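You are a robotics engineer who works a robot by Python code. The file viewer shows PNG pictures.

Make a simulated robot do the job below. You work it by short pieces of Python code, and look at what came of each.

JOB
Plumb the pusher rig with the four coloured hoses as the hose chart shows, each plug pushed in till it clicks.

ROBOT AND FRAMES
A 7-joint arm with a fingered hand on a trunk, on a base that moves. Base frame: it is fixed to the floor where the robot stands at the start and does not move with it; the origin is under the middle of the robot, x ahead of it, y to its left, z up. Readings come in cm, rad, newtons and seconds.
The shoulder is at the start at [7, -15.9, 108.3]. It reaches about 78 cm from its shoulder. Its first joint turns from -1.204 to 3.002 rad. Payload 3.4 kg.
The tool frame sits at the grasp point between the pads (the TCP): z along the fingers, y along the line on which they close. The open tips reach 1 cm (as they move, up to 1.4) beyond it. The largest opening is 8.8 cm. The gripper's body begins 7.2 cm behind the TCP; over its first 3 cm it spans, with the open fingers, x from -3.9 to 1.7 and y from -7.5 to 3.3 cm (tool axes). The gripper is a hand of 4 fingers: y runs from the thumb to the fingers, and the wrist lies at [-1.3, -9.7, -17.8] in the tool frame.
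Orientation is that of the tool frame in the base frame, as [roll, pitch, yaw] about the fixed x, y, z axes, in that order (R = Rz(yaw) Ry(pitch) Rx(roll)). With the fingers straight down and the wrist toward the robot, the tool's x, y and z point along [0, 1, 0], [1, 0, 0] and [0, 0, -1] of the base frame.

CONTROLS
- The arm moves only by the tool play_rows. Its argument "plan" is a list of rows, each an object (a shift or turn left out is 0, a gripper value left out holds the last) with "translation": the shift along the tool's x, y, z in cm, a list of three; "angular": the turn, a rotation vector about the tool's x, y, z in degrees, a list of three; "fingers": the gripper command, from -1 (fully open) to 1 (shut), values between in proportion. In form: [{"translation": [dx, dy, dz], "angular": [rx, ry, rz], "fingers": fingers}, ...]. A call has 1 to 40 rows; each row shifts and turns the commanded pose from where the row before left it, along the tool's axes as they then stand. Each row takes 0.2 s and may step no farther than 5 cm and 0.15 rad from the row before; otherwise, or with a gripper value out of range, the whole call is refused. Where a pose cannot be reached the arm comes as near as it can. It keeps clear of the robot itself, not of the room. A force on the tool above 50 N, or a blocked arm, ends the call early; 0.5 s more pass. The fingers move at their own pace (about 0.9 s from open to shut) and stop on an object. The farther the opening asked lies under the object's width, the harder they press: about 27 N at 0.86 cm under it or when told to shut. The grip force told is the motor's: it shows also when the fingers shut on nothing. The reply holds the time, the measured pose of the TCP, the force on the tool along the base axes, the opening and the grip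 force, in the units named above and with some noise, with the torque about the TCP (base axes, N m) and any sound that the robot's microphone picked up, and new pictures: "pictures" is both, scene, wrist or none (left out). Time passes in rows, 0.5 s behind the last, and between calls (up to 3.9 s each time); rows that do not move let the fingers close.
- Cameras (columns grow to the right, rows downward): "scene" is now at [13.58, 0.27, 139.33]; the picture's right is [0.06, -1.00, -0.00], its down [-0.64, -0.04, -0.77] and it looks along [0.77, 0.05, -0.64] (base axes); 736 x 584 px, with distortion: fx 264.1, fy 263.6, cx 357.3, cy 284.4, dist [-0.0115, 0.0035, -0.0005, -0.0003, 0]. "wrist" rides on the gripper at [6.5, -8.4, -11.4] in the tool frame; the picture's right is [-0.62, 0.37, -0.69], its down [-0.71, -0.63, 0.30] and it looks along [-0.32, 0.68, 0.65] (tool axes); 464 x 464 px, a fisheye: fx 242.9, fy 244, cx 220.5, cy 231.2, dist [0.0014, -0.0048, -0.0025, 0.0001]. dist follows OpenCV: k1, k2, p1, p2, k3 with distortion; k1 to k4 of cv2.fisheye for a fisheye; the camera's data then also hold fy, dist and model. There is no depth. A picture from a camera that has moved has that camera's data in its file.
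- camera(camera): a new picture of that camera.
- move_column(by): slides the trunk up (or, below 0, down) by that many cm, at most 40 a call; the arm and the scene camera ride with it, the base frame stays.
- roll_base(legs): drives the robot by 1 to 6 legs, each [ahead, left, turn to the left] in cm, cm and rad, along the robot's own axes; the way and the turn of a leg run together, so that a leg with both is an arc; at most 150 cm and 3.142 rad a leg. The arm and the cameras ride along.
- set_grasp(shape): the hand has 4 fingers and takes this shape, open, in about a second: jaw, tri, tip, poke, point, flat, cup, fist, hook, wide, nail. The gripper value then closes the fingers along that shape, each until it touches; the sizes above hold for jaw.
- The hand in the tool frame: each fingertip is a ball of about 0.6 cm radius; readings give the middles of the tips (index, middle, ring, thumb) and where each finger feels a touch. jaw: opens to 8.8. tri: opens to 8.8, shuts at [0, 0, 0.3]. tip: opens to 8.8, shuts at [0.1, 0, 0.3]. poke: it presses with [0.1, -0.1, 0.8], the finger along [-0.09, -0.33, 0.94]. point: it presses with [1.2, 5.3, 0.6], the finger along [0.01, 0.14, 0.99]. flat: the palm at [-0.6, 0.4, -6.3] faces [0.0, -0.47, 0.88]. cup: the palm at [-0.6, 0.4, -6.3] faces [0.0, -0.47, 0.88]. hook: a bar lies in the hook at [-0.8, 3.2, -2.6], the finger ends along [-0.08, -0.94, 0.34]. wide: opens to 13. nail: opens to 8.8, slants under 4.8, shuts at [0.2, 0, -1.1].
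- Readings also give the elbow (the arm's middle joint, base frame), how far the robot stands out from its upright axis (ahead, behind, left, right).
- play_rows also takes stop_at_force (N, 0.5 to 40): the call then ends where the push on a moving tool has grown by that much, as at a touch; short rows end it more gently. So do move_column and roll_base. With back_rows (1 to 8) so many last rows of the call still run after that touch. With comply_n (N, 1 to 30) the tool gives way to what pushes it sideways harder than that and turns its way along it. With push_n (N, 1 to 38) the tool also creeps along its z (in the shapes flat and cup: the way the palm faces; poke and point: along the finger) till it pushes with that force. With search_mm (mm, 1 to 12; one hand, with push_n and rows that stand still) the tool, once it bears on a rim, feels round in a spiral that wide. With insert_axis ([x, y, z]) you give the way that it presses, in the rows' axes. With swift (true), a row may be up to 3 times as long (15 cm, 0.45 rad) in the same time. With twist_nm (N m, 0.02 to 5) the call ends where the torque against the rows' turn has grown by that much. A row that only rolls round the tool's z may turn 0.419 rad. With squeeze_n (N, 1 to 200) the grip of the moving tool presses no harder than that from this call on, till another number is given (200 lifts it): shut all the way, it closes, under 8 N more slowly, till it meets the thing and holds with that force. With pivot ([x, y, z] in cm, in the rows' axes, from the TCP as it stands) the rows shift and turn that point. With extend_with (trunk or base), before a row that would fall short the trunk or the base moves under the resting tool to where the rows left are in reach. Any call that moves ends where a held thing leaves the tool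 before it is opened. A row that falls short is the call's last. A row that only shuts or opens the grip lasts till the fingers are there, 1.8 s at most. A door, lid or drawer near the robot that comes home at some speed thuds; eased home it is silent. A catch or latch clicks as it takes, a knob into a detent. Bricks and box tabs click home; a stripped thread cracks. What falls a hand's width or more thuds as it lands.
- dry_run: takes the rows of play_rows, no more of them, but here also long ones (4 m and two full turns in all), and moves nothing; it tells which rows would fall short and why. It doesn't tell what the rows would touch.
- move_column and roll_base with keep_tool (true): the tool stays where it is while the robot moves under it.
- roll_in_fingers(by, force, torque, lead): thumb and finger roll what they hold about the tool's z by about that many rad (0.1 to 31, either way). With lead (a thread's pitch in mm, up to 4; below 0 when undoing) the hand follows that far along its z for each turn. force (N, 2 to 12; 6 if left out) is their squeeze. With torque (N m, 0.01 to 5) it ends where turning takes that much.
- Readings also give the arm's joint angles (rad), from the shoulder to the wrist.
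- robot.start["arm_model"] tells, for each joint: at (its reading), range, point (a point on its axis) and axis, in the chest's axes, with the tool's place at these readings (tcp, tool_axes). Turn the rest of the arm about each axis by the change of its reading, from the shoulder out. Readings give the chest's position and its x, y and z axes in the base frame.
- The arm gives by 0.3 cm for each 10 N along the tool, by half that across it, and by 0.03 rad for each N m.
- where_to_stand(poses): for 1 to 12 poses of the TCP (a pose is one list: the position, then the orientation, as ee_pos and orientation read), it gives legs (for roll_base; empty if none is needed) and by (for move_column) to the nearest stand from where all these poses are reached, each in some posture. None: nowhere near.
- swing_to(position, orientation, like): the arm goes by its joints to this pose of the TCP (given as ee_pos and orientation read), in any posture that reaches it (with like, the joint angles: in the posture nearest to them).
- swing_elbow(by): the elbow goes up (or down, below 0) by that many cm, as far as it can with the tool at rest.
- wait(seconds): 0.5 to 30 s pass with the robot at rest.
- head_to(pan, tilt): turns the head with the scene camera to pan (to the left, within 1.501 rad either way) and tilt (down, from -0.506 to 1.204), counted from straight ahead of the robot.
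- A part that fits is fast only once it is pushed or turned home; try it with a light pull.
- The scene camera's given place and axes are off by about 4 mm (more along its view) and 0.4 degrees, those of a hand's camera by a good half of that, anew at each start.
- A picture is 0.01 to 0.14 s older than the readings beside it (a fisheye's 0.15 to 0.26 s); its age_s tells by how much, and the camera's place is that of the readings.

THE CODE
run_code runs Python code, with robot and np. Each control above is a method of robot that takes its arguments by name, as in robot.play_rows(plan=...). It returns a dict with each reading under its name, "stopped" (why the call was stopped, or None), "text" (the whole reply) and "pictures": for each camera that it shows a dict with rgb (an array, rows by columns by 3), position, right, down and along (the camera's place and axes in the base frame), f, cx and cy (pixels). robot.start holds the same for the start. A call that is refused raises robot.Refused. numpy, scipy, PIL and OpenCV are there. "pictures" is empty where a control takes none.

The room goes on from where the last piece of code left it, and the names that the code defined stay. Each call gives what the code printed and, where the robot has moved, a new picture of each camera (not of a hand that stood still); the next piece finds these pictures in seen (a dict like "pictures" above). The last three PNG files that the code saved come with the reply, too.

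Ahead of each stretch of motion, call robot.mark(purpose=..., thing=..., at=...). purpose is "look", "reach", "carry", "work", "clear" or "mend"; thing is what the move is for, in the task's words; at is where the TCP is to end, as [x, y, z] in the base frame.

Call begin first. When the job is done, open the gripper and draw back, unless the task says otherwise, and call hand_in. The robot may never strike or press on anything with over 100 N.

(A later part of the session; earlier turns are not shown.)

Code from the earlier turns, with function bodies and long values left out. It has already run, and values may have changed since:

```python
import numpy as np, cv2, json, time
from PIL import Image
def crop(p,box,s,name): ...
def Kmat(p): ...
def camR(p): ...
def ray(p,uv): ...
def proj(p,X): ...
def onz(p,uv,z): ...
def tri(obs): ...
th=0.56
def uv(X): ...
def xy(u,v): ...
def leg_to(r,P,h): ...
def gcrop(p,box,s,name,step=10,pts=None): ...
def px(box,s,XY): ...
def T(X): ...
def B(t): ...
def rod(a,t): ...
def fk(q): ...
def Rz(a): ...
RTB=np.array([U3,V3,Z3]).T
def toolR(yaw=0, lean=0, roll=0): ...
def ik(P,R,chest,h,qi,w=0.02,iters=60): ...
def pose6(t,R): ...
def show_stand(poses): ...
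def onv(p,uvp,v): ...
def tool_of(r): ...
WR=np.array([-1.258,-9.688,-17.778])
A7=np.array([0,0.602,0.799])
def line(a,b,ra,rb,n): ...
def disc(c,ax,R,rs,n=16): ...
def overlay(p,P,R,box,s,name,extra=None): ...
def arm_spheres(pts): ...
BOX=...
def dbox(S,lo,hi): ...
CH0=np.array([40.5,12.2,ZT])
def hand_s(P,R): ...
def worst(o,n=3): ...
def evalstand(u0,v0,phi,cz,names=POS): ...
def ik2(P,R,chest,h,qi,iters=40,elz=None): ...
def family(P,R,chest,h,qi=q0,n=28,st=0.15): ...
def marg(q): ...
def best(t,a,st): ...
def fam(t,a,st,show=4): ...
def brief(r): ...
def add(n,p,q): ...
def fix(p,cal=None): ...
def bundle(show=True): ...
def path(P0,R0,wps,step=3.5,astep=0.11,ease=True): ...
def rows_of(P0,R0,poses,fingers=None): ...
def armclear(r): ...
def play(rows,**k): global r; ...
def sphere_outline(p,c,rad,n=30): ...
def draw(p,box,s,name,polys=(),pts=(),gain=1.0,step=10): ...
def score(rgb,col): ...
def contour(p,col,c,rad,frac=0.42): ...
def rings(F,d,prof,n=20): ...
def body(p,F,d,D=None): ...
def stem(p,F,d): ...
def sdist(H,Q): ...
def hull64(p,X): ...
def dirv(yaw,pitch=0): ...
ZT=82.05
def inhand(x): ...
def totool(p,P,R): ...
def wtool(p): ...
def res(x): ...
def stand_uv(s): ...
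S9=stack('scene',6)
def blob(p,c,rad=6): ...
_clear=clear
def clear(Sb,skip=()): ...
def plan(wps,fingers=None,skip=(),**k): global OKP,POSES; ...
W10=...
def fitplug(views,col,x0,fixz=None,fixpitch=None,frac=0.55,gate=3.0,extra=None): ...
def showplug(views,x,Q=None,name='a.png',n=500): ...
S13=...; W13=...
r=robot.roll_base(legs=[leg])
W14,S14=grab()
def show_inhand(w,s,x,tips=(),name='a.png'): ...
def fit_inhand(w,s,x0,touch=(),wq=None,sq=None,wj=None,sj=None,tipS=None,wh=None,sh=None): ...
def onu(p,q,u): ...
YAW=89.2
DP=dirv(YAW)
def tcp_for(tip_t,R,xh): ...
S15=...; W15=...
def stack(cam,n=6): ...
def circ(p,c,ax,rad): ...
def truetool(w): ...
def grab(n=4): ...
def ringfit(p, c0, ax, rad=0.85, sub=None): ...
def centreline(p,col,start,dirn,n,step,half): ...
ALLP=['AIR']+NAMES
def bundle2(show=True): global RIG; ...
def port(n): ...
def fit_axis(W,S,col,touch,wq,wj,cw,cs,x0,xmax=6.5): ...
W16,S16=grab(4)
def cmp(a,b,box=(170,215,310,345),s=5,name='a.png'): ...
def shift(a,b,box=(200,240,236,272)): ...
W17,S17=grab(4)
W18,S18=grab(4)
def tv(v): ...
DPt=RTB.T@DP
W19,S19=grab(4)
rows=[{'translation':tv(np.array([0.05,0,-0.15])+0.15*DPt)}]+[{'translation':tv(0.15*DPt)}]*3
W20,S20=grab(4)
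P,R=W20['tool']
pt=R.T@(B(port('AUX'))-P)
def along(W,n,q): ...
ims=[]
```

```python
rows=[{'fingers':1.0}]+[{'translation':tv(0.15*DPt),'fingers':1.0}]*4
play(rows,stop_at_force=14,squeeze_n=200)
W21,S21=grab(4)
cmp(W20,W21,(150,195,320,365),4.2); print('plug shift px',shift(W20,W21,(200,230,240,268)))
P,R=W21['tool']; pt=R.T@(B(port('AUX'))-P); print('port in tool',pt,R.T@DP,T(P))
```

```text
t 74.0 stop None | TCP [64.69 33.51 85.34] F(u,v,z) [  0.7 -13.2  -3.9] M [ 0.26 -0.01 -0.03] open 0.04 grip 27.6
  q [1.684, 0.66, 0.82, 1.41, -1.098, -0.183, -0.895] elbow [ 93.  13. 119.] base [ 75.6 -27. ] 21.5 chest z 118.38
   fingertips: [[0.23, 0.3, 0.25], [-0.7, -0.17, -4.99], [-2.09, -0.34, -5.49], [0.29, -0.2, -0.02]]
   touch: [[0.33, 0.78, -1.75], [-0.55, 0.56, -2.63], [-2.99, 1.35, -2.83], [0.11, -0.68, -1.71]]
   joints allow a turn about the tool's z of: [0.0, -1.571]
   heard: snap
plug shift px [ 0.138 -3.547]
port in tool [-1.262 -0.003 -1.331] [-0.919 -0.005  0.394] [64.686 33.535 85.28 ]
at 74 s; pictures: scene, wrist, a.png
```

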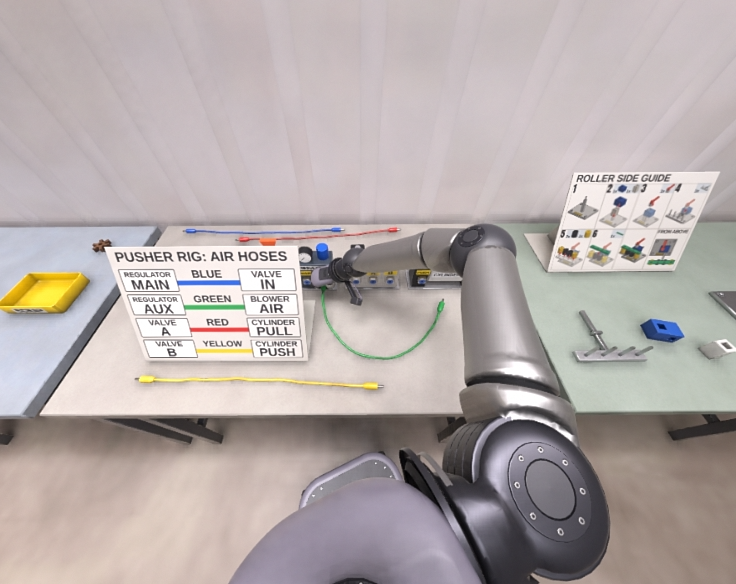

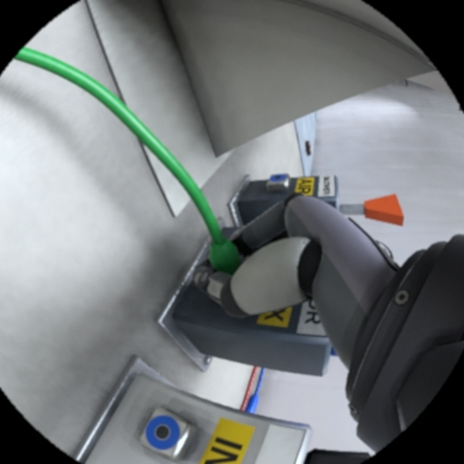

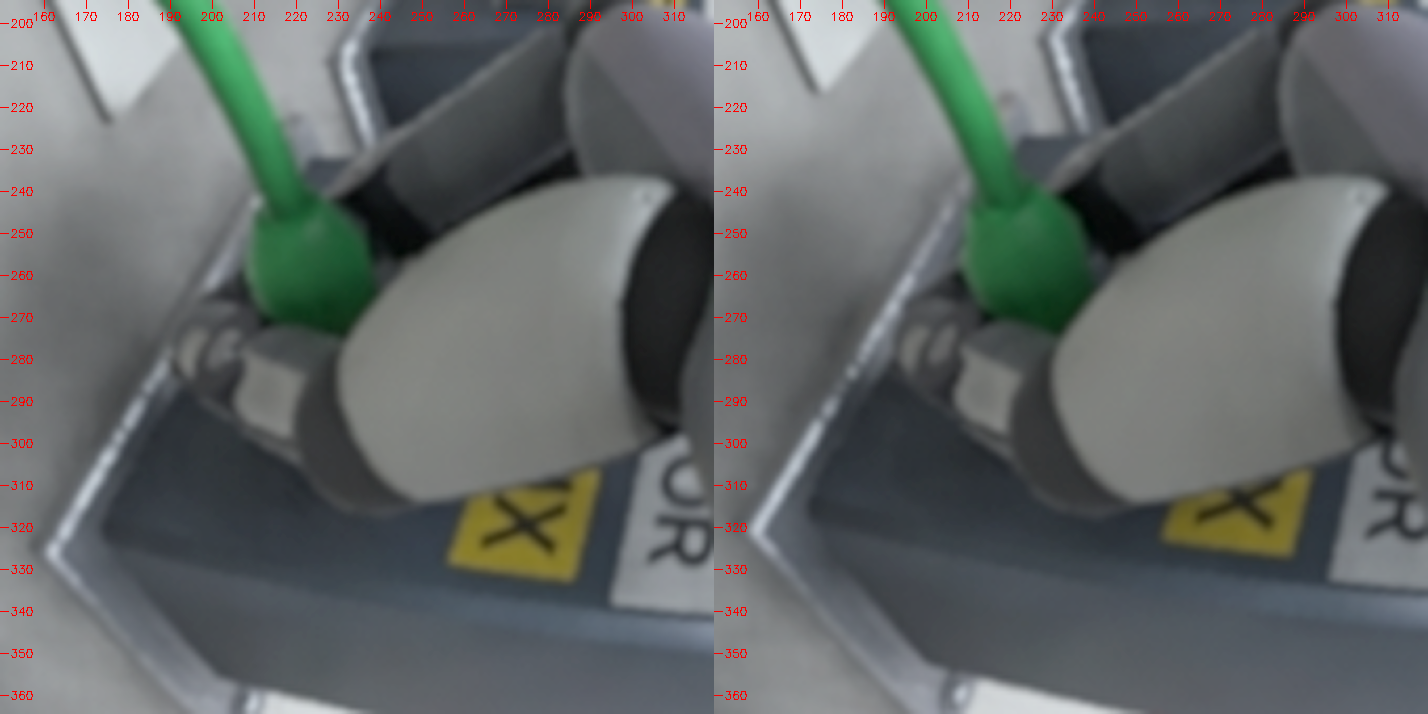

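```python
play([{'translation':tv(-0.3*DPt+[0,0,-0.05])},{'translation':tv(-0.3*DPt)},{},{},{}])
W22,S22=grab(3)
cmp(W21,W22,(150,195,320,365),4.2); print('plug shift px',shift(W21,W22,(200,230,240,268)))
```

```text
t 75.1 stop None | TCP [64.7  33.37 85.12] F(u,v,z) [ 0.2 -3.9 -3.7] M [ 0.08  0.05 -0.07] open 0.04 grip 27.2
  q [1.71, 0.653, 0.782, 1.431, -1.105, -0.159, -0.862] elbow [ 93.  13. 120.] base [ 75.6 -27. ] 21.5 chest z 118.48
   mean force: [-3.52, -2.76, -4.64]
   fingertips: [[0.23, 0.3, 0.25], [-0.7, -0.17, -4.99], [-2.09, -0.34, -5.49], [-0.05, -0.23, 0.0]]
   touch: [[0.34, 0.73, -1.76], [-0.52, 0.32, -2.64], -, [-0.01, -0.56, -1.69]]
   joints allow a turn about the tool's z of: [0.0, -1.92]
plug shift px [0.83  1.474]
at 75 s; pictures: scene, wrist, a.png
```

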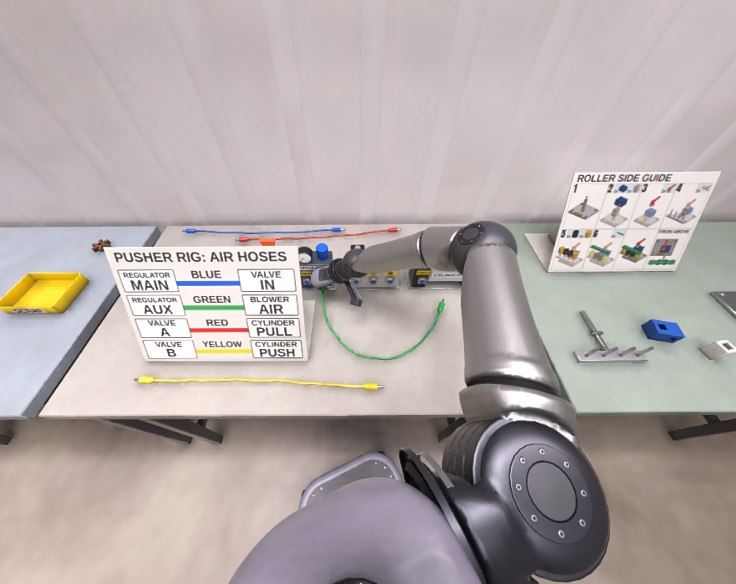

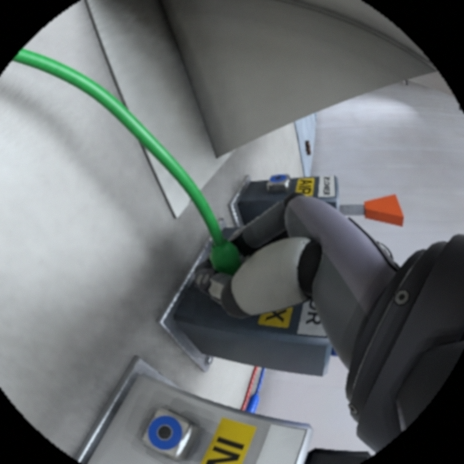

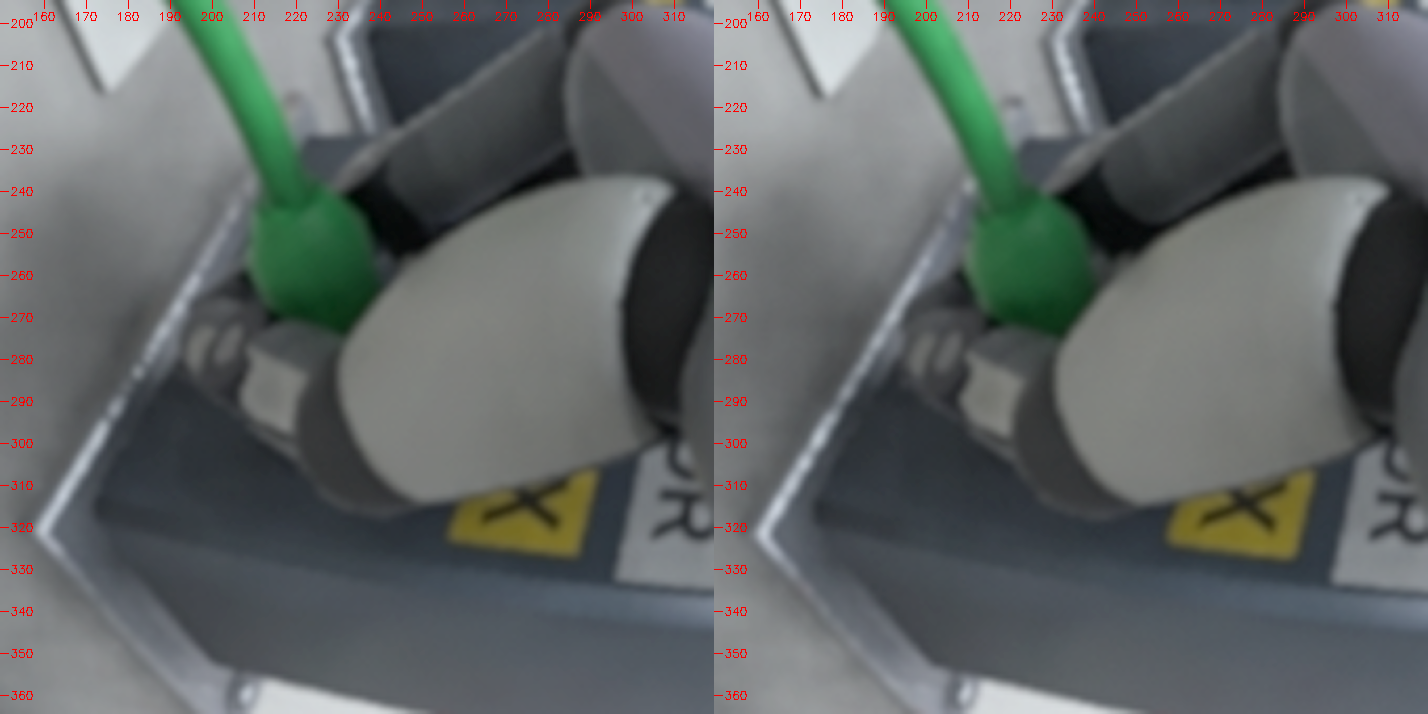

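```python
def brief(r):
    P,R=tool_of(r); x,y,h=r['robot x, y, heading']
    print('t',r['time_s'],'| TCP',T(P).round(2),'F(u,v,z)',(RTB.T@np.array(r['ft_force'])).round(1),'mean',(RTB.T@np.array(r['mean force'])).round(1) if 'mean force' in r else None,'open',r['opening'],'grip',r['grip_force'])
    print('  q',r['joint angles'],'elbow',T(r['elbow']).round(0),'base',uv([x,y]).round(1),round(np.degrees(h-th),1),'chest z',r['chest position'][2])
    known=('time_s','ee_pos','orientation','ft_force','moment','opening','grip_force','shape','joint angles','elbow','trunk travel','robot x, y','stands out','chest ','head pan','mean force','joints allow')
    for l in r['text'].split('\n'):
        if not l.startswith(known): print('  ',l)
play([{'translation':tv(-0.3*DPt)},{'translation':tv(-0.3*DPt)},{},{},{}])
W23,S23=grab(3); print('plug shift px',shift(W22,W23,(200,230,240,268)))
```

```text
t 76.2 | TCP [64.72 33.36 85.11] F(u,v,z) [ 2.   4.7 -4. ] mean [ 2.6  4.3 -4.8] open 0.05 grip 27.0
  q [1.735, 0.642, 0.745, 1.45, -1.108, -0.134, -0.831] elbow [ 93.  13. 120.] base [ 75.6 -27. ] 21.5 chest z 118.51
   fingertips: [[0.23, 0.3, 0.25], [-0.7, -0.17, -4.99], [-2.09, -0.34, -5.49], [-0.13, -0.26, 0.0]]
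   touch: [[0.28, 0.79, -1.98], [-0.46, 0.3, -2.57], -, [-0.15, -0.71, -1.7]]
plug shift px [0.668 1.07 ]
at 76 s; pictures: scene, wrist
```

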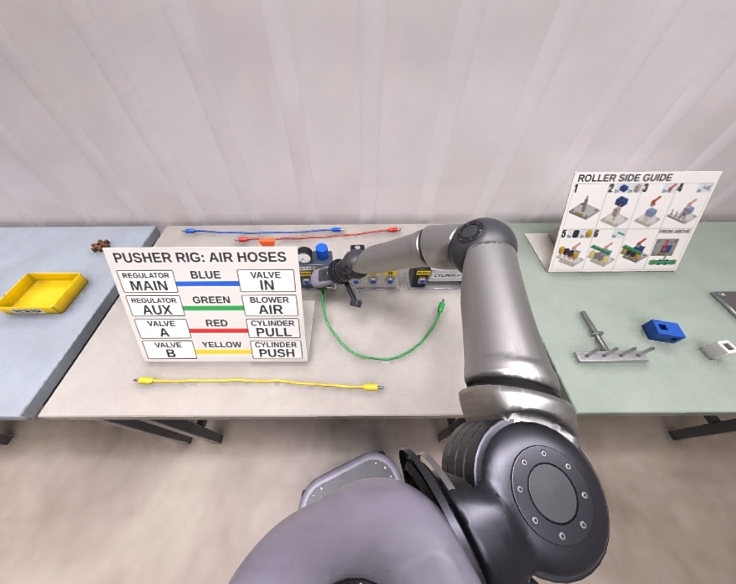

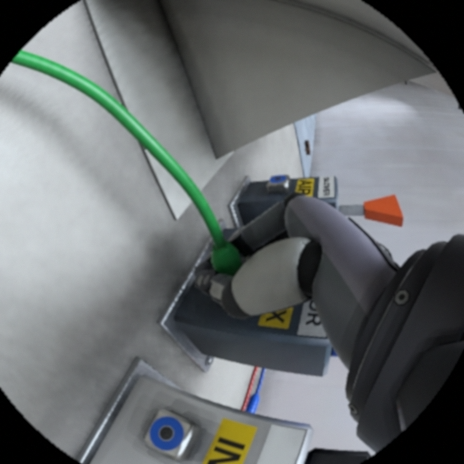

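```python
draw(fix(W21),(215,150,345,240),9,'a.png',[circ(fix(W21),B(port('AIR')),DP,0.9)],gain=1.3)
draw(fix(W18),(215,150,345,240),9,'b.png',[circ(fix(W18),B(port('AIR')),DP,0.9)],gain=1.3)
for n,o in {'ribtip':[(W15,(235,200)),(W21,(217,157.5)),(W13,px((80,50),7,(438,540))),(S9,px((190,250),9,(514,893)))],'ribtop':[(W15,(395,37)),(W18,(436,89)),(W13,px((80,50),7,(775,115))),(W10,px((180,0),6,(743,226)))],
            'footcorner':[(W21,(174,218)),(W13,px((80,50),7,(325,615))),(S9,px((190,250),9,(848,886)))],'frontcorner':[(W15,(54,86)),(S9,(254,447)),(S14,(307,361))]}.items():
    X,e=tri([(fix(p),q) for p,q in o]); print(n,T(X).round(2),e)
```

```text
ribtip [53.43 30.2  82.47] [[1.0, -0.5], [0.1, 0.4], [-0.4, 0.2], [-0.1, 0.1]]
ribtop [ 53.45  24.28 102.48] [[-0.0, 0.3], [-1.7, 1.5], [-0.4, -0.4], [0.5, -0.5]]
footcorner [61.77 31.06 82.27] [[1.9, -0.7], [-0.2, 0.3], [0.2, 0.3]]
frontcorner [61.2  11.87 82.15] [[0.8, -1.1], [1.1, -0.9], [-0.3, 0.6]]
at 76 s; pictures: a.png, b.png
```

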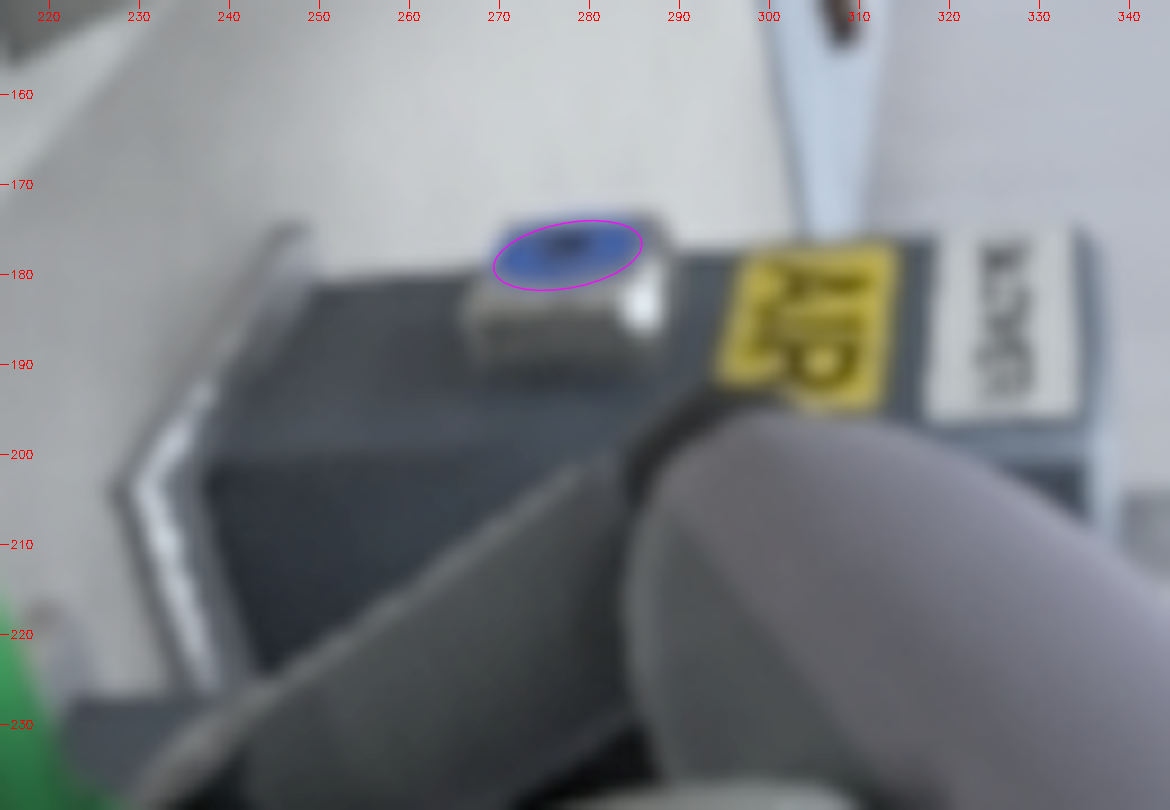

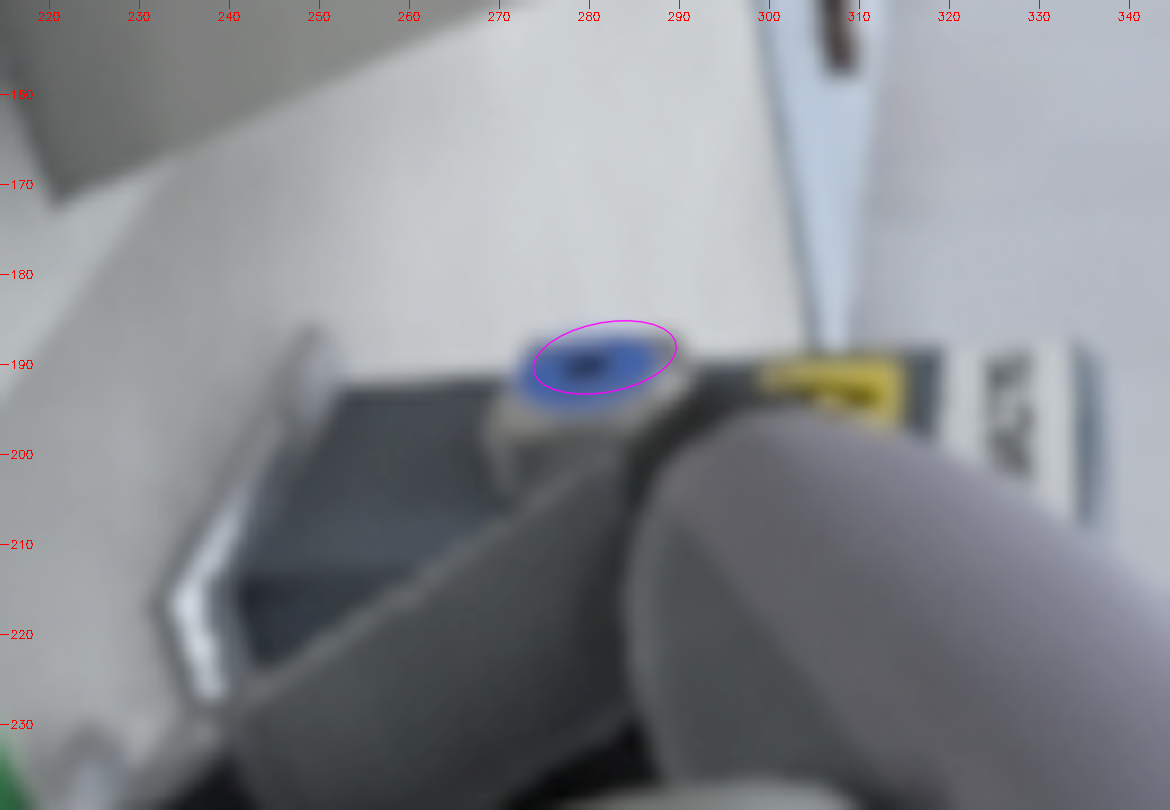

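```python
RIG['AIR']=np.array([50.6,34.48,87.0])
for n in ALLP: q=port(n); BOX['f'+n]=((q[0]-1.25,q[1]+0.15,q[2]-1.25),(q[0]+1.25,q[1]+1.5,q[2]+1.25))
BOX['blower']=((47.6,35.9,ZT),(53.6,41.7,93.3)); BOX['reg']=((57.1,35.65,ZT),(67.2,41.5,93.3)); BOX['regtop']=((57.5,37.2,93),(66.4,41.5,97.6)); BOX['valve']=((71.7,35.35,ZT),(86.9,41.2,93.3)); BOX['cyl']=((91.3,34.85,ZT),(111.3,41,90.8)); BOX['coils']=((72.4,37.0,93),(85.9,41.3,96.7))
H=[(*WR,3.7)]+[(*(WR+A7*5),3.2)]+disc(WR+A7*8.0,A7,3.7,0.9)+[(6.5+0.2,-8.4-0.5,-11.4-0.5,1.6)]+line((6.5,-9,-12.5),(2,-8,-13),0.8,0.8,3)
for x in (0.4,-1.1,-2.6): H+=line((x,-3.0,-10.2),(x,2.0,-7.0),1.3,1.3,6)
H+=line((0,-2.6,-6.6),(0,-2.6,-4.8),1.3,1.35,3)+line((0,-2.4,-3.8),(0.1,-1.4,-1.3),0.85,0.8,4)+line((0.1,-1.3,-1.3),(0.1,-0.35,0.2),0.7,0.55,3)
H+=line((0.4,2.4,-6.4),(0.3,2.1,-3.2),0.75,0.75,4)+line((0.3,2.1,-3.2),(0.25,1.2,-1.4),0.75,0.7,3)+line((0.25,1.2,-1.4),(0.2,0.35,0.3),0.65,0.55,3)
for x in (-0.85,-2.35): H+=line((x-0.1,2.3,-6.4),(x,2.6,-3.6),0.7,0.7,3)+line((x,2.6,-3.6),(x,0.6,-3.2),0.7,0.7,3)
HAND=np.array(H)
P,R=S13['tool']; c=proj(fix(S13),P); overlay(fix(S13),P,R,(470,60,720,240),5,'a.png')
P,R=S15['tool']; overlay(fix(S15),P,R,(295,230,385,315),11,'b.png')
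RIB=np.array([[12.5,82.2],[30.3,82.2],[24.3,102.5]])
def clear(Sb,skip=()):
    o=_clear(Sb,skip); S=T(Sb[:,:3]); d2=np.maximum(sdist(RIB,S[:,1:]),0); d=np.hypot(d2,np.maximum(np.abs(S[:,0]-53.3)-0.2,0))-Sb[:,3]
    o['rib']=(d.min(),int(d.argmin())); return o
BOX['plugAUX']=((63.9,22,86.2),(65.5,34,87.8))
PINCH=np.array([0.25,0,-1.7])
def pose_pinch(n,back,ang,off=(0,0,0)):
    R=toolR(*ang); return T(B(port(n)+np.array(off))-back*DP-R@PINCH),R
for roll in (5,15,25,35):
  for lean in (0,6,12,20):
    o=[]
    for back in (4.2,3.2,2.0):
        t,R=pose_pinch('AIR',back,(YAW,lean,roll)); o.append(worst(clear(hand_s(B(t),R),('table',)),2))
    print(roll,lean,*o)
```

```text
5 0 [('rib', 0.9, 45), ('fAIR', 1.1, 71)] [('fAIR', 0.1, 71), ('blower', 0.4, 39)] [('blower', -0.8, 39), ('fAIR', -0.4, 71)]
5 6 [('rib', 0.7, 42), ('chart', 0.8, 18)] [('fAIR', 0.4, 71), ('blower', 1.0, 39)] [('blower', -0.2, 39), ('fAIR', -0.1, 71)]
5 12 [('chart', 0.3, 0), ('rib', 0.4, 42)] [('fAIR', 0.7, 71), ('chart', 1.2, 0)] [('fAIR', 0.1, 71), ('blower', 0.4, 39)]
5 20 [('chart', -1.4, 0), ('rib', -0.7, 23)] [('chart', -0.5, 0), ('rib', 0.3, 23)] [('fAIR', 0.4, 71), ('chart', 0.5, 0)]
15 0 [('reg', 0.8, 11), ('rib', 0.9, 45)] [('reg', 0.1, 11), ('fAIR', 0.1, 71)] [('blower', -0.7, 39), ('reg', -0.7, 12)]
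15 6 [('rib', 0.6, 42), ('fAIR', 1.3, 71)] [('fAIR', 0.4, 71), ('reg', 1.0, 11)] [('blower', -0.2, 39), ('fAIR', -0.1, 71)]
15 12 [('rib', 0.3, 42), ('chart', 1.2, 18)] [('fAIR', 0.7, 71), ('rib', 1.2, 42)] [('fAIR', 0.1, 71), ('blower', 0.4, 39)]
15 20 [('rib', -0.7, 24), ('chart', 0.5, 0)] [('rib', 0.2, 24), ('fAIR', 1.1, 71)] [('fAIR', 0.4, 71), ('blower', 0.8, 71)]
25 0 [('reg', 0.4, 10), ('rib', 0.8, 44)] [('reg', -0.5, 11), ('fAIR', 0.1, 71)] [('reg', -0.9, 11), ('blower', -0.7, 39)]
25 6 [('rib', 0.5, 42), ('fAIR', 1.3, 71)] [('fAIR', 0.4, 71), ('reg', 0.5, 11)] [('reg', -0.7, 11), ('blower', -0.2, 39)]
25 12 [('rib', 0.2, 25), ('fAIR', 1.6, 71)] [('fAIR', 0.7, 71), ('rib', 1.1, 42)] [('fAIR', 0.1, 71), ('reg', 0.3, 11)]
25 20 [('rib', -0.7, 25), ('chart', 1.8, 18)] [('rib', 0.2, 25), ('fAIR', 1.1, 71)] [('fAIR', 0.4, 71), ('blower', 0.8, 71)]
35 0 [('reg', 0.3, 10), ('rib', 0.6, 44)] [('reg', -0.7, 10), ('fAIR', 0.1, 71)] [('reg', -1.4, 1), ('blower', -0.7, 39)]
35 6 [('plugAUX', 0.4, 18), ('rib', 0.4, 42)] [('reg', 0.3, 10), ('fAIR', 0.4, 71)] [('reg', -0.9, 10), ('fAIR', -0.2, 71)]
35 12 [('plugAUX', 0.1, 18), ('rib', 0.2, 42)] [('plugAUX', 0.1, 18), ('fAIR', 0.6, 71)] [('fAIR', 0.0, 71), ('plugAUX', 0.1, 18)]
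35 20 [('rib', -0.6, 25), ('plugAUX', 0.8, 18)] [('rib', 0.2, 25), ('plugAUX', 0.4, 18)] [('fAIR', 0.3, 71), ('plugAUX', 0.3, 18)]
at 76 s; pictures: a.png, b.png
```

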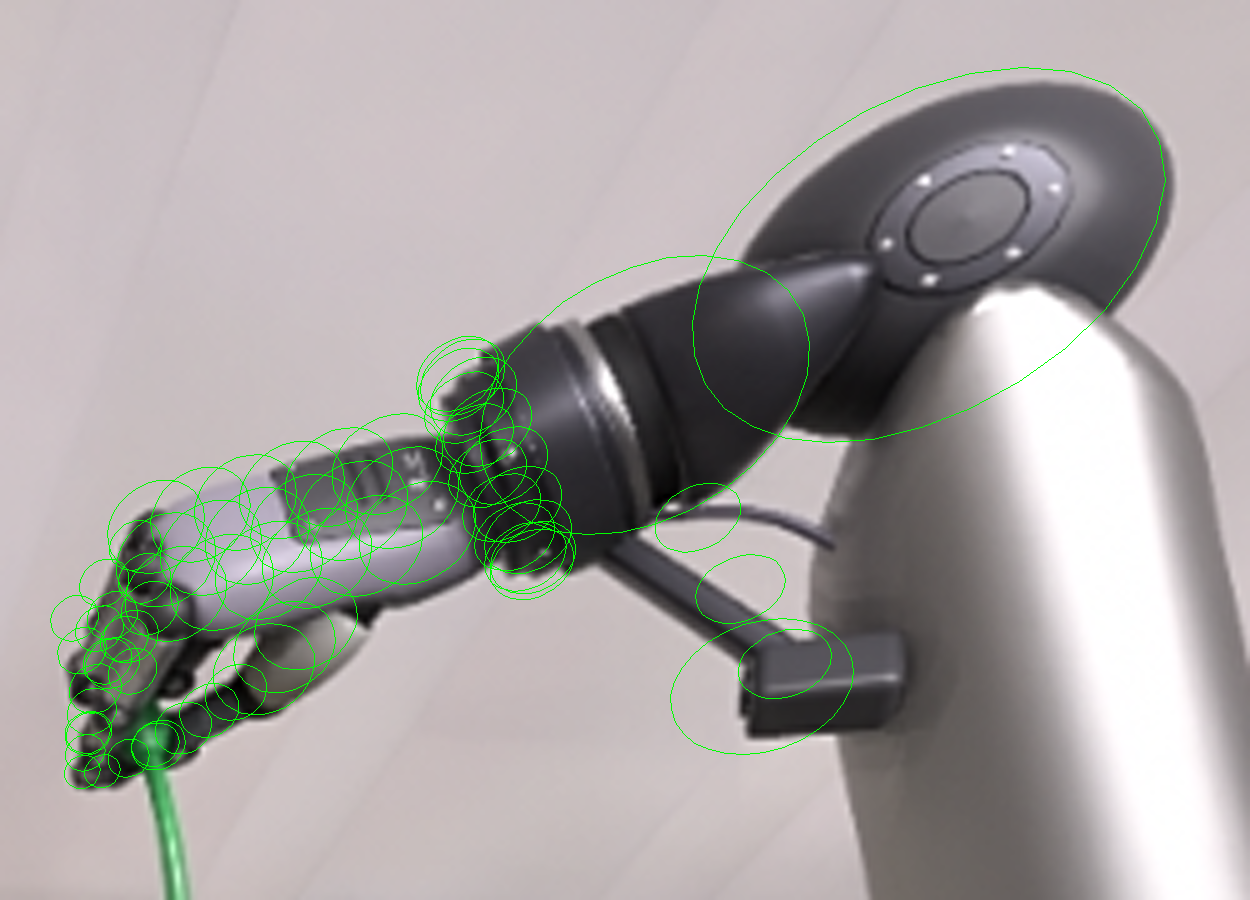

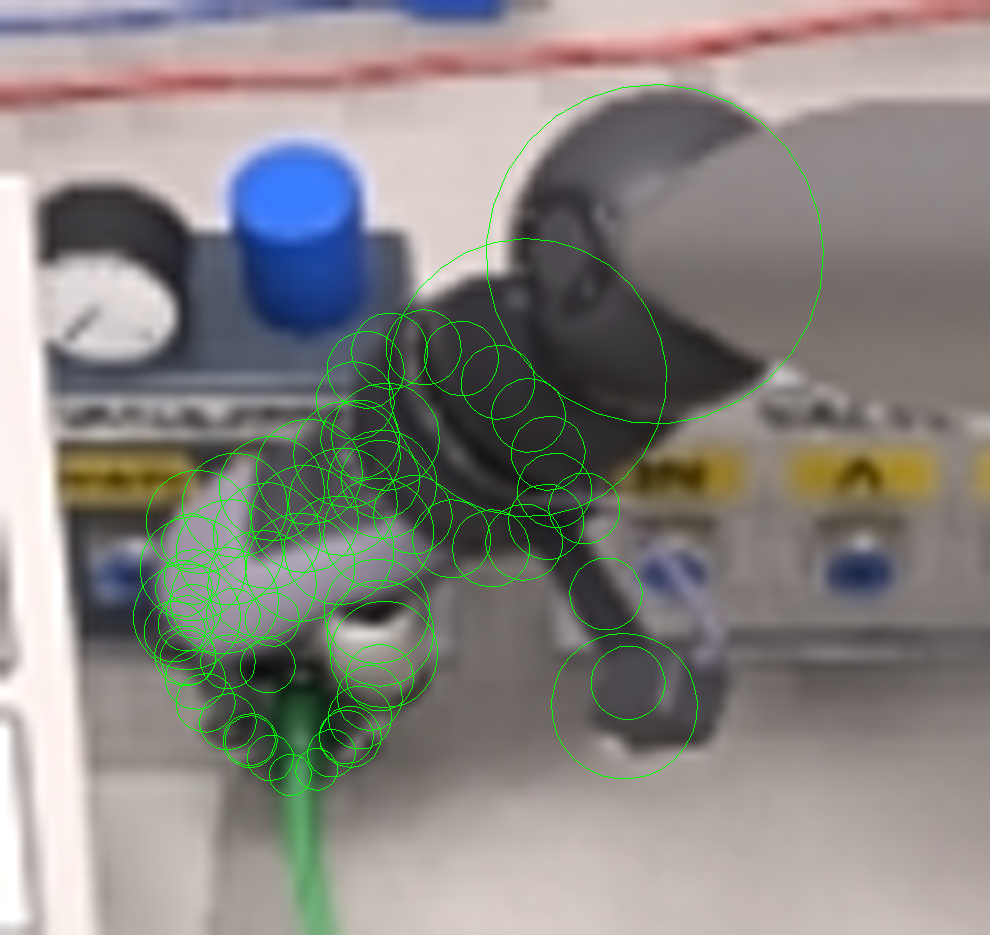

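```python
HAND[18,:3]=[6.5+0.35,-8.4-0.9,-11.4-0.9]
robot.mark(purpose="clear",thing="green hose's plug in regulator AUX",at=B([64.6,31,90]).round(1).tolist())
play([{'translation':tv(0.25*DPt),'fingers':0.35}])
robot.mark(purpose="reach",thing="hose chart's rib",at=B([53.3,28.5,85]).round(1).tolist())
rows=plan([([64.6,31.2,89.5],(YAW,14,2)),([59,30.6,89.5],(90,0,12)),([53.5,30.4,88],(90,-6,12)),([53.3,28.6,85.2],(90,-7,8))],fingers=0.35,skip=('table','plugAUX','fAUX'),step=2.2,astep=0.09)
for p,R in POSES: print(T(p).round(1),worst(clear(hand_s(p,R),('table',)),3))
```

```text
t 77.2 | TCP [64.55 33.23 85.3 ] F(u,v,z) [0.1 0.1 0.2] mean None open 1.9 grip 0.0
  q [1.726, 0.646, 0.764, 1.443, -1.107, -0.147, -0.846] elbow [ 93.  13. 120.] base [ 75.6 -27. ] 21.5 chest z 118.45
   fingertips: [[-0.01, 1.51, 0.33], [-0.73, -0.27, -4.69], [-2.09, -0.5, -5.2], [-0.07, -1.58, 0.11]]
12 rows; min hand clearance (('rib', -0.6, 49), 10) every row is in reach
[64.7 32.8 86.2] [('plugAUX', -0.6, 58), ('fAUX', 1.0, 49), ('reg', 1.1, 71)]
[64.9 32.2 87.9] [('plugAUX', -0.6, 49), ('reg', 1.6, 71), ('fAUX', 1.6, 49)]
[64.7 31.3 89.5] [('plugAUX', 0.8, 59), ('reg', 2.2, 71), ('fAUX', 2.7, 49)]
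[63.8 30.8 89.5] [('plugAUX', 0.9, 49), ('reg', 2.4, 71), ('fAUX', 3.2, 49)]
[62.2 30.6 89.5] [('plugAUX', 1.4, 49), ('reg', 2.4, 71), ('fAUX', 3.4, 49)]
[60.3 30.6 89.5] [('reg', 2.1, 71), ('plugAUX', 2.6, 46), ('regtop', 3.0, 11)]
[58.3 30.6 89.5] [('regtop', 2.0, 11), ('reg', 2.0, 70), ('blower', 3.5, 68)]
[56.3 30.7 89.2] [('regtop', 1.4, 11), ('reg', 1.8, 71), ('blower', 2.1, 68)]
[54.3 30.8 88.6] [('regtop', 0.8, 10), ('rib', 1.5, 59), ('blower', 1.7, 67)]
[53.2 29.8 87.2] [('rib', 0.2, 59), ('regtop', 1.2, 10), ('blower', 1.5, 39)]
[53.2 29.  85.9] [('rib', -0.6, 49), ('reg', 1.5, 11), ('regtop', 1.9, 10)]
[53.3 28.6 85.2] [('rib', -0.4, 49), ('reg', 1.4, 11), ('chart', 2.1, 18)]
at 77 s; pictures: scene, wrist
```

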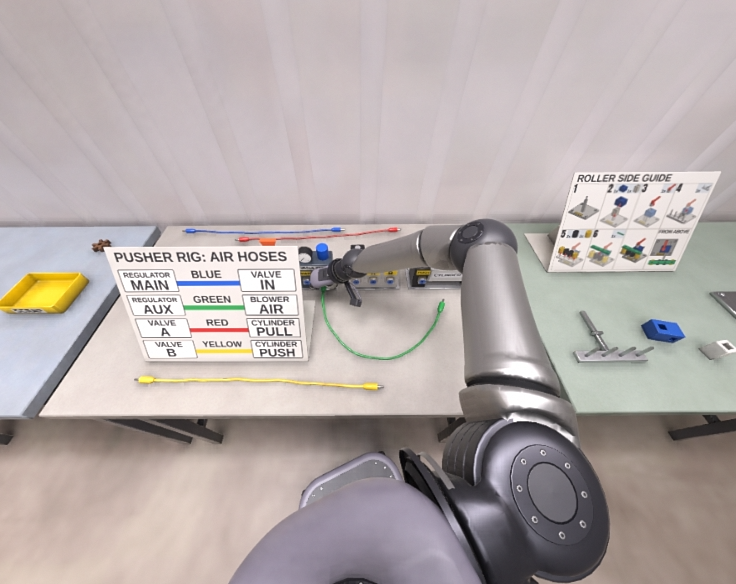

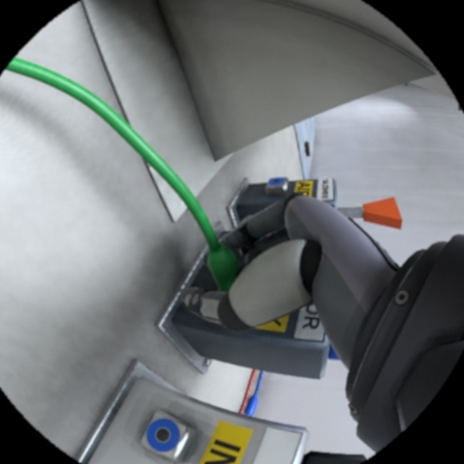

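```python
for x_ in rows: x_['fingers']=0.3
play(rows); print(armclear(r))
W24,S24=grab(4)
P,R=W24['tool']; print(T(P))
draw(fix(W24),(120,140,340,360),5,'a.png',[proj(fix(W24),B([[53.3,30.3,82.3],[53.3,24.3,102.5],[53.3,22,95],[53.3,20,82.3]]))],gain=1.3);
```

```text
t 80.3 | TCP [53.28 28.41 85.26] F(u,v,z) [ 0.6  0.7 -0.3] mean None open 3.13 grip 0.1
  q [1.393, 0.372, 1.236, 0.883, -0.581, -0.747, -1.173] elbow [ 85.  13. 113.] base [ 75.6 -27. ] 21.5 chest z 118.45
   fingertips: [[-0.01, 2.08, 0.34], [-0.75, -0.32, -4.04], [-2.07, -0.63, -4.74], [0.03, -2.16, 0.2]]
[('regtop', 2.8, 15), ('chart', 4.6, 14)]
[53.315 28.609 85.217]
at 80 s; pictures: scene, wrist, a.png
```

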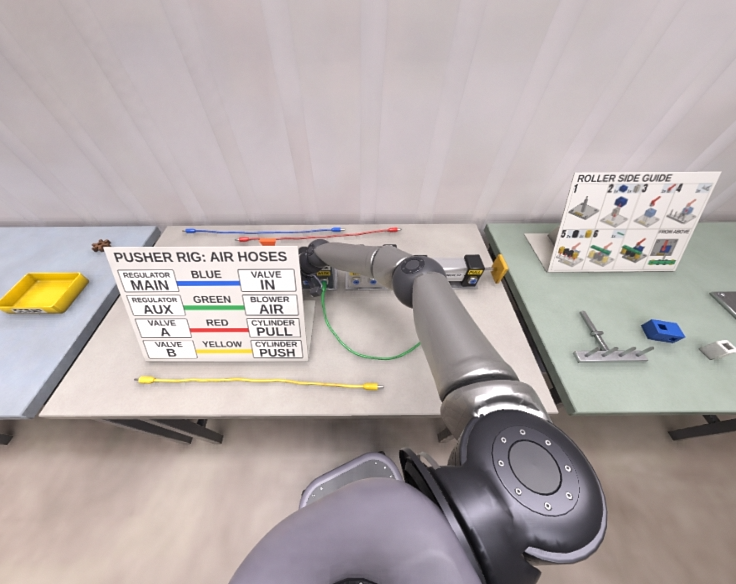

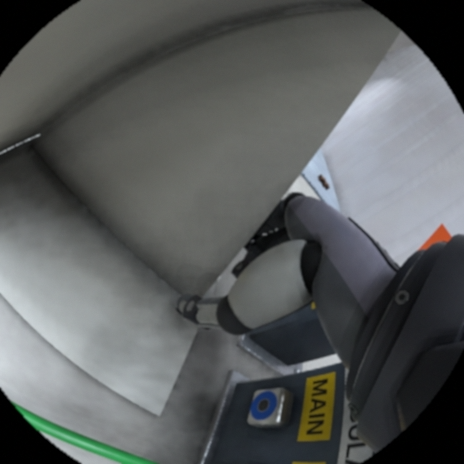

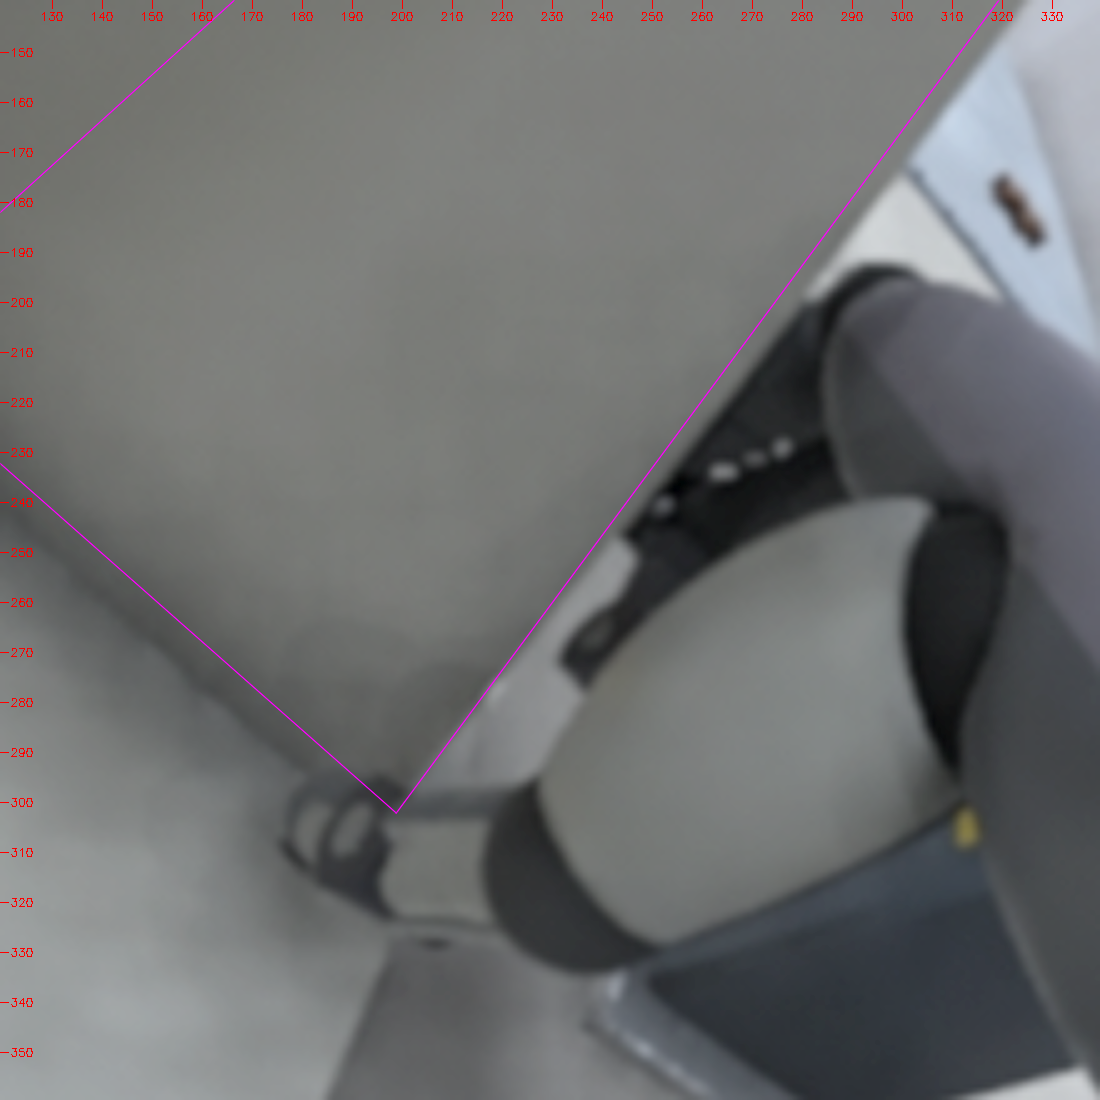

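```python
robot.mark(purpose="work",thing="hose chart, slid aside from the blower's port",at=B([49.9,26.3,85.2]).round(1).tolist())
play([{'fingers':1.0}],squeeze_n=14)
if isinstance(r.get('touch'),(list,str)) or 'touch' in r['text']:
    play([{'translation':tv(np.array([-3.4,-2.3,0])/10)}]*10+[{},{}],stop_at_force=7)
W25,S25=grab(4)
for S in (S23,S25):
    print('chart corners',T(onz(fix(S),[(144.5,360),(307,361)],82.2)))
Image.fromarray(np.vstack([draw(p,(90,235,350,395),3.5,None,step=20) for p in (S24,S25)])).save('a.png')
```

```text
t 82.4 | TCP [53.31 28.37 85.23] F(u,v,z) [-0.1  0.9 -0.2] mean [-0.1  0.   0.2] open 0.09 grip 13.6
  q [1.395, 0.375, 1.234, 0.892, -0.583, -0.742, -1.169] elbow [ 85.  13. 112.] base [ 75.6 -27. ] 21.5 chest z 118.44
   fingertips: [[0.15, 0.13, 0.34], [-0.76, -0.28, -4.27], [-2.1, -0.63, -4.87], [-0.07, -0.77, 0.18]]
   touch: [[0.17, -0.04, 0.34], -, -, [0.02, -0.38, 0.23]]
t 84.9 | TCP [49.93 26.25 85.25] F(u,v,z) [1.  0.2 0. ] mean [0.8 0.6 0.3] open 0.01 grip 13.9
  q [1.393, 0.319, 1.241, 0.927, -0.649, -0.679, -1.07] elbow [ 83.  13. 113.] base [ 75.6 -27. ] 21.5 chest z 118.42
   fingertips: [[0.15, 0.13, 0.34], [-0.69, -0.25, -4.92], [-2.19, -0.35, -5.55], [0.02, -0.7, 0.12]]
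   touch: [[0.18, -0.14, 0.27], -, -, [0.03, -0.41, 0.21]]
chart corners [[18.65  13.351 82.2  ]
 [61.273 12.086 82.2  ]]
chart corners [[18.576 13.212 82.2  ]
 [61.196 11.967 82.2  ]]
at 85 s; pictures: scene, wrist, a.png
```

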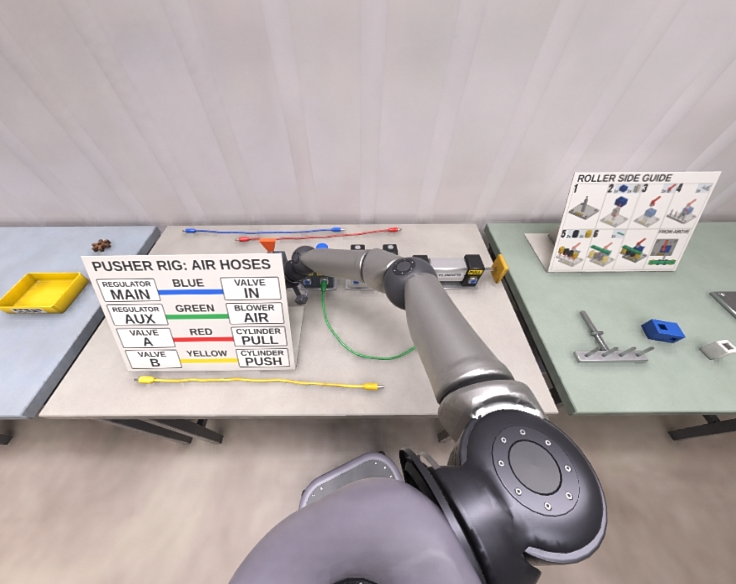

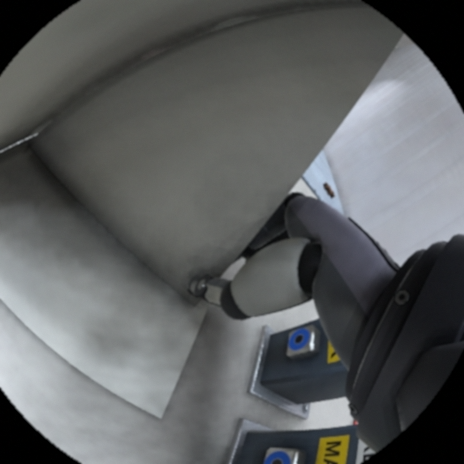

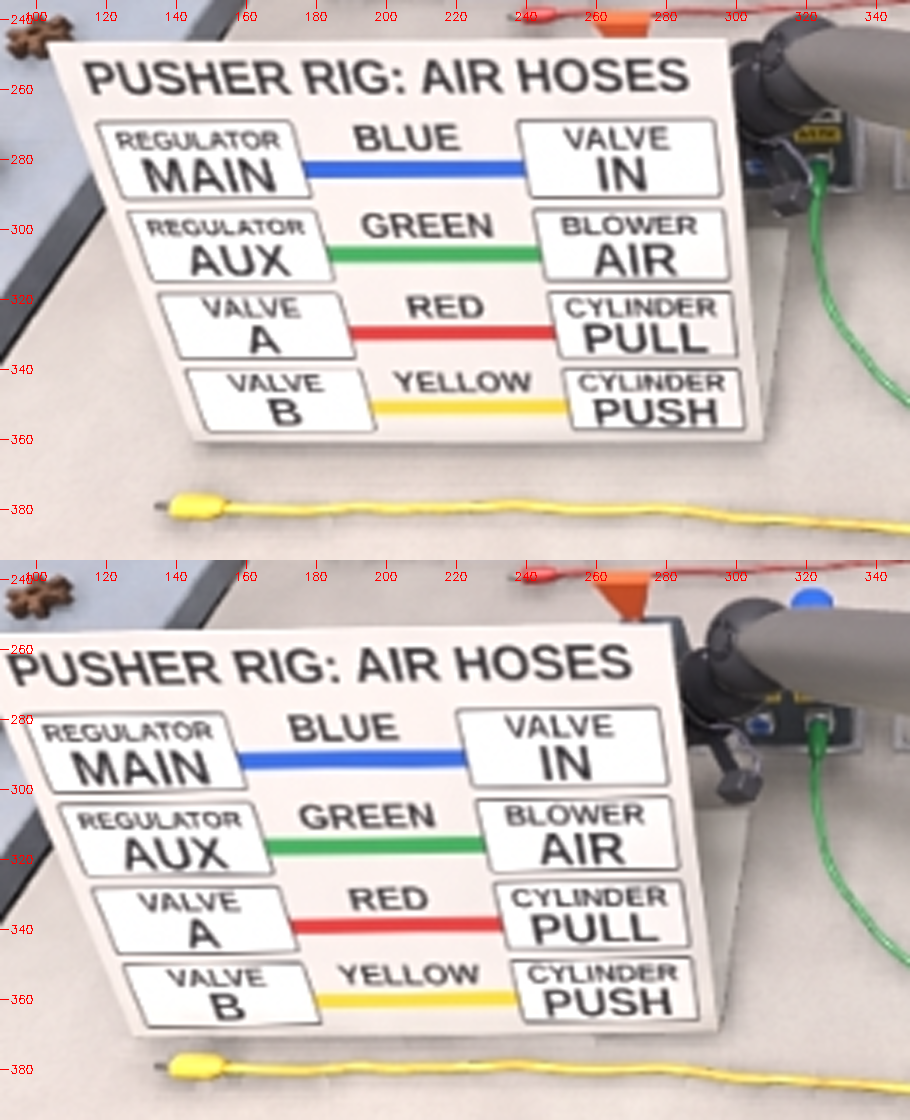

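```python
a=T(onz(fix(S24),[(144.7,360.0),(307.2,360.0)],82.3)); b_=T(onz(fix(S25),[(127.7,370),(294.5,368.5)],82.3)); print(a,b_,'shift',b_-a,np.linalg.norm(b_-a,axis=1))
dC=(b_-a).mean(0); CH0=CH0+[dC[0],dC[1],0]; RIBU=53.3-3.4; RIB=RIB+[-2.2,0]
def clear(Sb,skip=()):
    o=_clear(Sb,skip); S=T(Sb[:,:3]); d2=np.maximum(sdist(RIB,S[:,1:]),0); d=np.hypot(d2,np.maximum(np.abs(S[:,0]-RIBU)-0.2,0))-Sb[:,3]
    o['rib']=(d.min(),int(d.argmin())); return o
for n,W,sub in [('AIR',W25,None),('MAIN',W25,lambda q:q[:,1]<462),('MAIN',W24,None),('AIR',W21,None),('IN',W21,None),('AIR',W23,None),('IN',W23,None),('IN',W19,None),('AIR',W19,None)]:
    q,rr,_=ringfit(W,B(port(n)),DP,0.9,sub); print(n,q.round(1),(q-proj(fix(W),B(port(n)))).round(1),round(rr,2)); add(n,W,q)
bundle2()
x,Q=fitplug([fix(S23),fix(S15)],'green',[*T(onz(fix(S23),(442,300),82.8)),75,0],fixz=82.8,fixpitch=0); print(x); showplug([fix(S23)],x,Q)
```

```text
[[18.688 13.178 82.3  ]
 [61.235 12.206 82.3  ]] [[15.598 10.575 82.3  ]
 [58.231 10.02  82.3  ]] shift [[-3.09  -2.603  0.   ]
 [-3.004 -2.186  0.   ]] [4.04  3.715]
AIR [298.3 338.5] [-2.1  2.7] 0.94
MAIN [275.8 464.9] [-2.9  4.2] 0.92
MAIN [262.9 404.9] [-4.   2.4] 0.88
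AIR [277.5 177.4] [ 0.3 -1.2] 0.9
IN [161.7 431.8] [-0.1  0.3] 0.91
AIR [277.6 178.7] [-0.2  0.4] 0.9
IN [165.6 432.8] [-0.5  0.7] 0.9
IN [169.9 435.4] [-0.1 -1.3] 0.9
AIR [277.4 188. ] [-0.5  0.3] 0.9
{'radial': array([ 0.3  ,  0.438, -0.024, -0.016, -0.018,  0.396]), 'fisheye': array([ 0.   ,  0.005, -0.111,  0.272,  0.213,  0.185])} 
sd [0.11 0.12 0.09 0.09 0.08 0.06 0.07 0.04 0.05 0.07 0.04 0.05 0.08 0.03 0.   0.08 0.06 0.06] slope -0.01593941483173448
AIR [50.8  34.15 87.01] [[0.1, 0.1], [-0.4, 1.2], [0.2, -0.4], [0.4, -0.2]]
MAIN [59.77 34.01 87.01] [[0.2, -0.2], [0.2, -0.1], [0.3, -0.2], [0.4, -0.2], [0.1, -1.2], [1.2, 0.1]]
AUX [64.66 33.93 87.01] [[-0.2, -0.2], [-0.3, -0.2], [0.0, -0.1], [0.0, -0.2], [-0.8, 0.4]]
IN [74.2  33.78 87.01] [[-0.0, 0.2], [-0.0, 0.5], [0.1, 0.4], [0.2, 0.4], [-0.0, 0.0], [-1.2, -0.2], [-0.1, -0.1], [0.3, -0.4], [-0.1, 1.6]]
A [79.16 33.7  87.01] [[-0.0, 0.3], [-0.2, 0.4], [-0.1, 0.3], [-0.0, 0.3], [-0.1, 0.3]]
B [84.14 33.62 87.01] [[-0.0, 0.3], [-0.2, -0.1], [-0.7, -0.1], [-0.2, 0.4], [-0.1, 0.3], [-0.0, 0.1]]
PUSH [93.63 33.47 87.01] [[-0.1, -0.3], [0.6, -0.1], [0.1, -0.1], [-0.6, -0.2], [0.1, -0.2], [0.0, -0.5], [0.1, 0.4]]
PULL [108.62  33.23  87.01] [[-0.0, -0.4], [0.8, 0.1], [0.1, 0.0], [-0.0, -0.3], [0.2, -0.1], [-0.0, -0.3], [0.3, -0.0]]
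[99.509 28.652 82.8   63.596  0.03   0.128  0.182]
at 85 s; pictures: a.png
```

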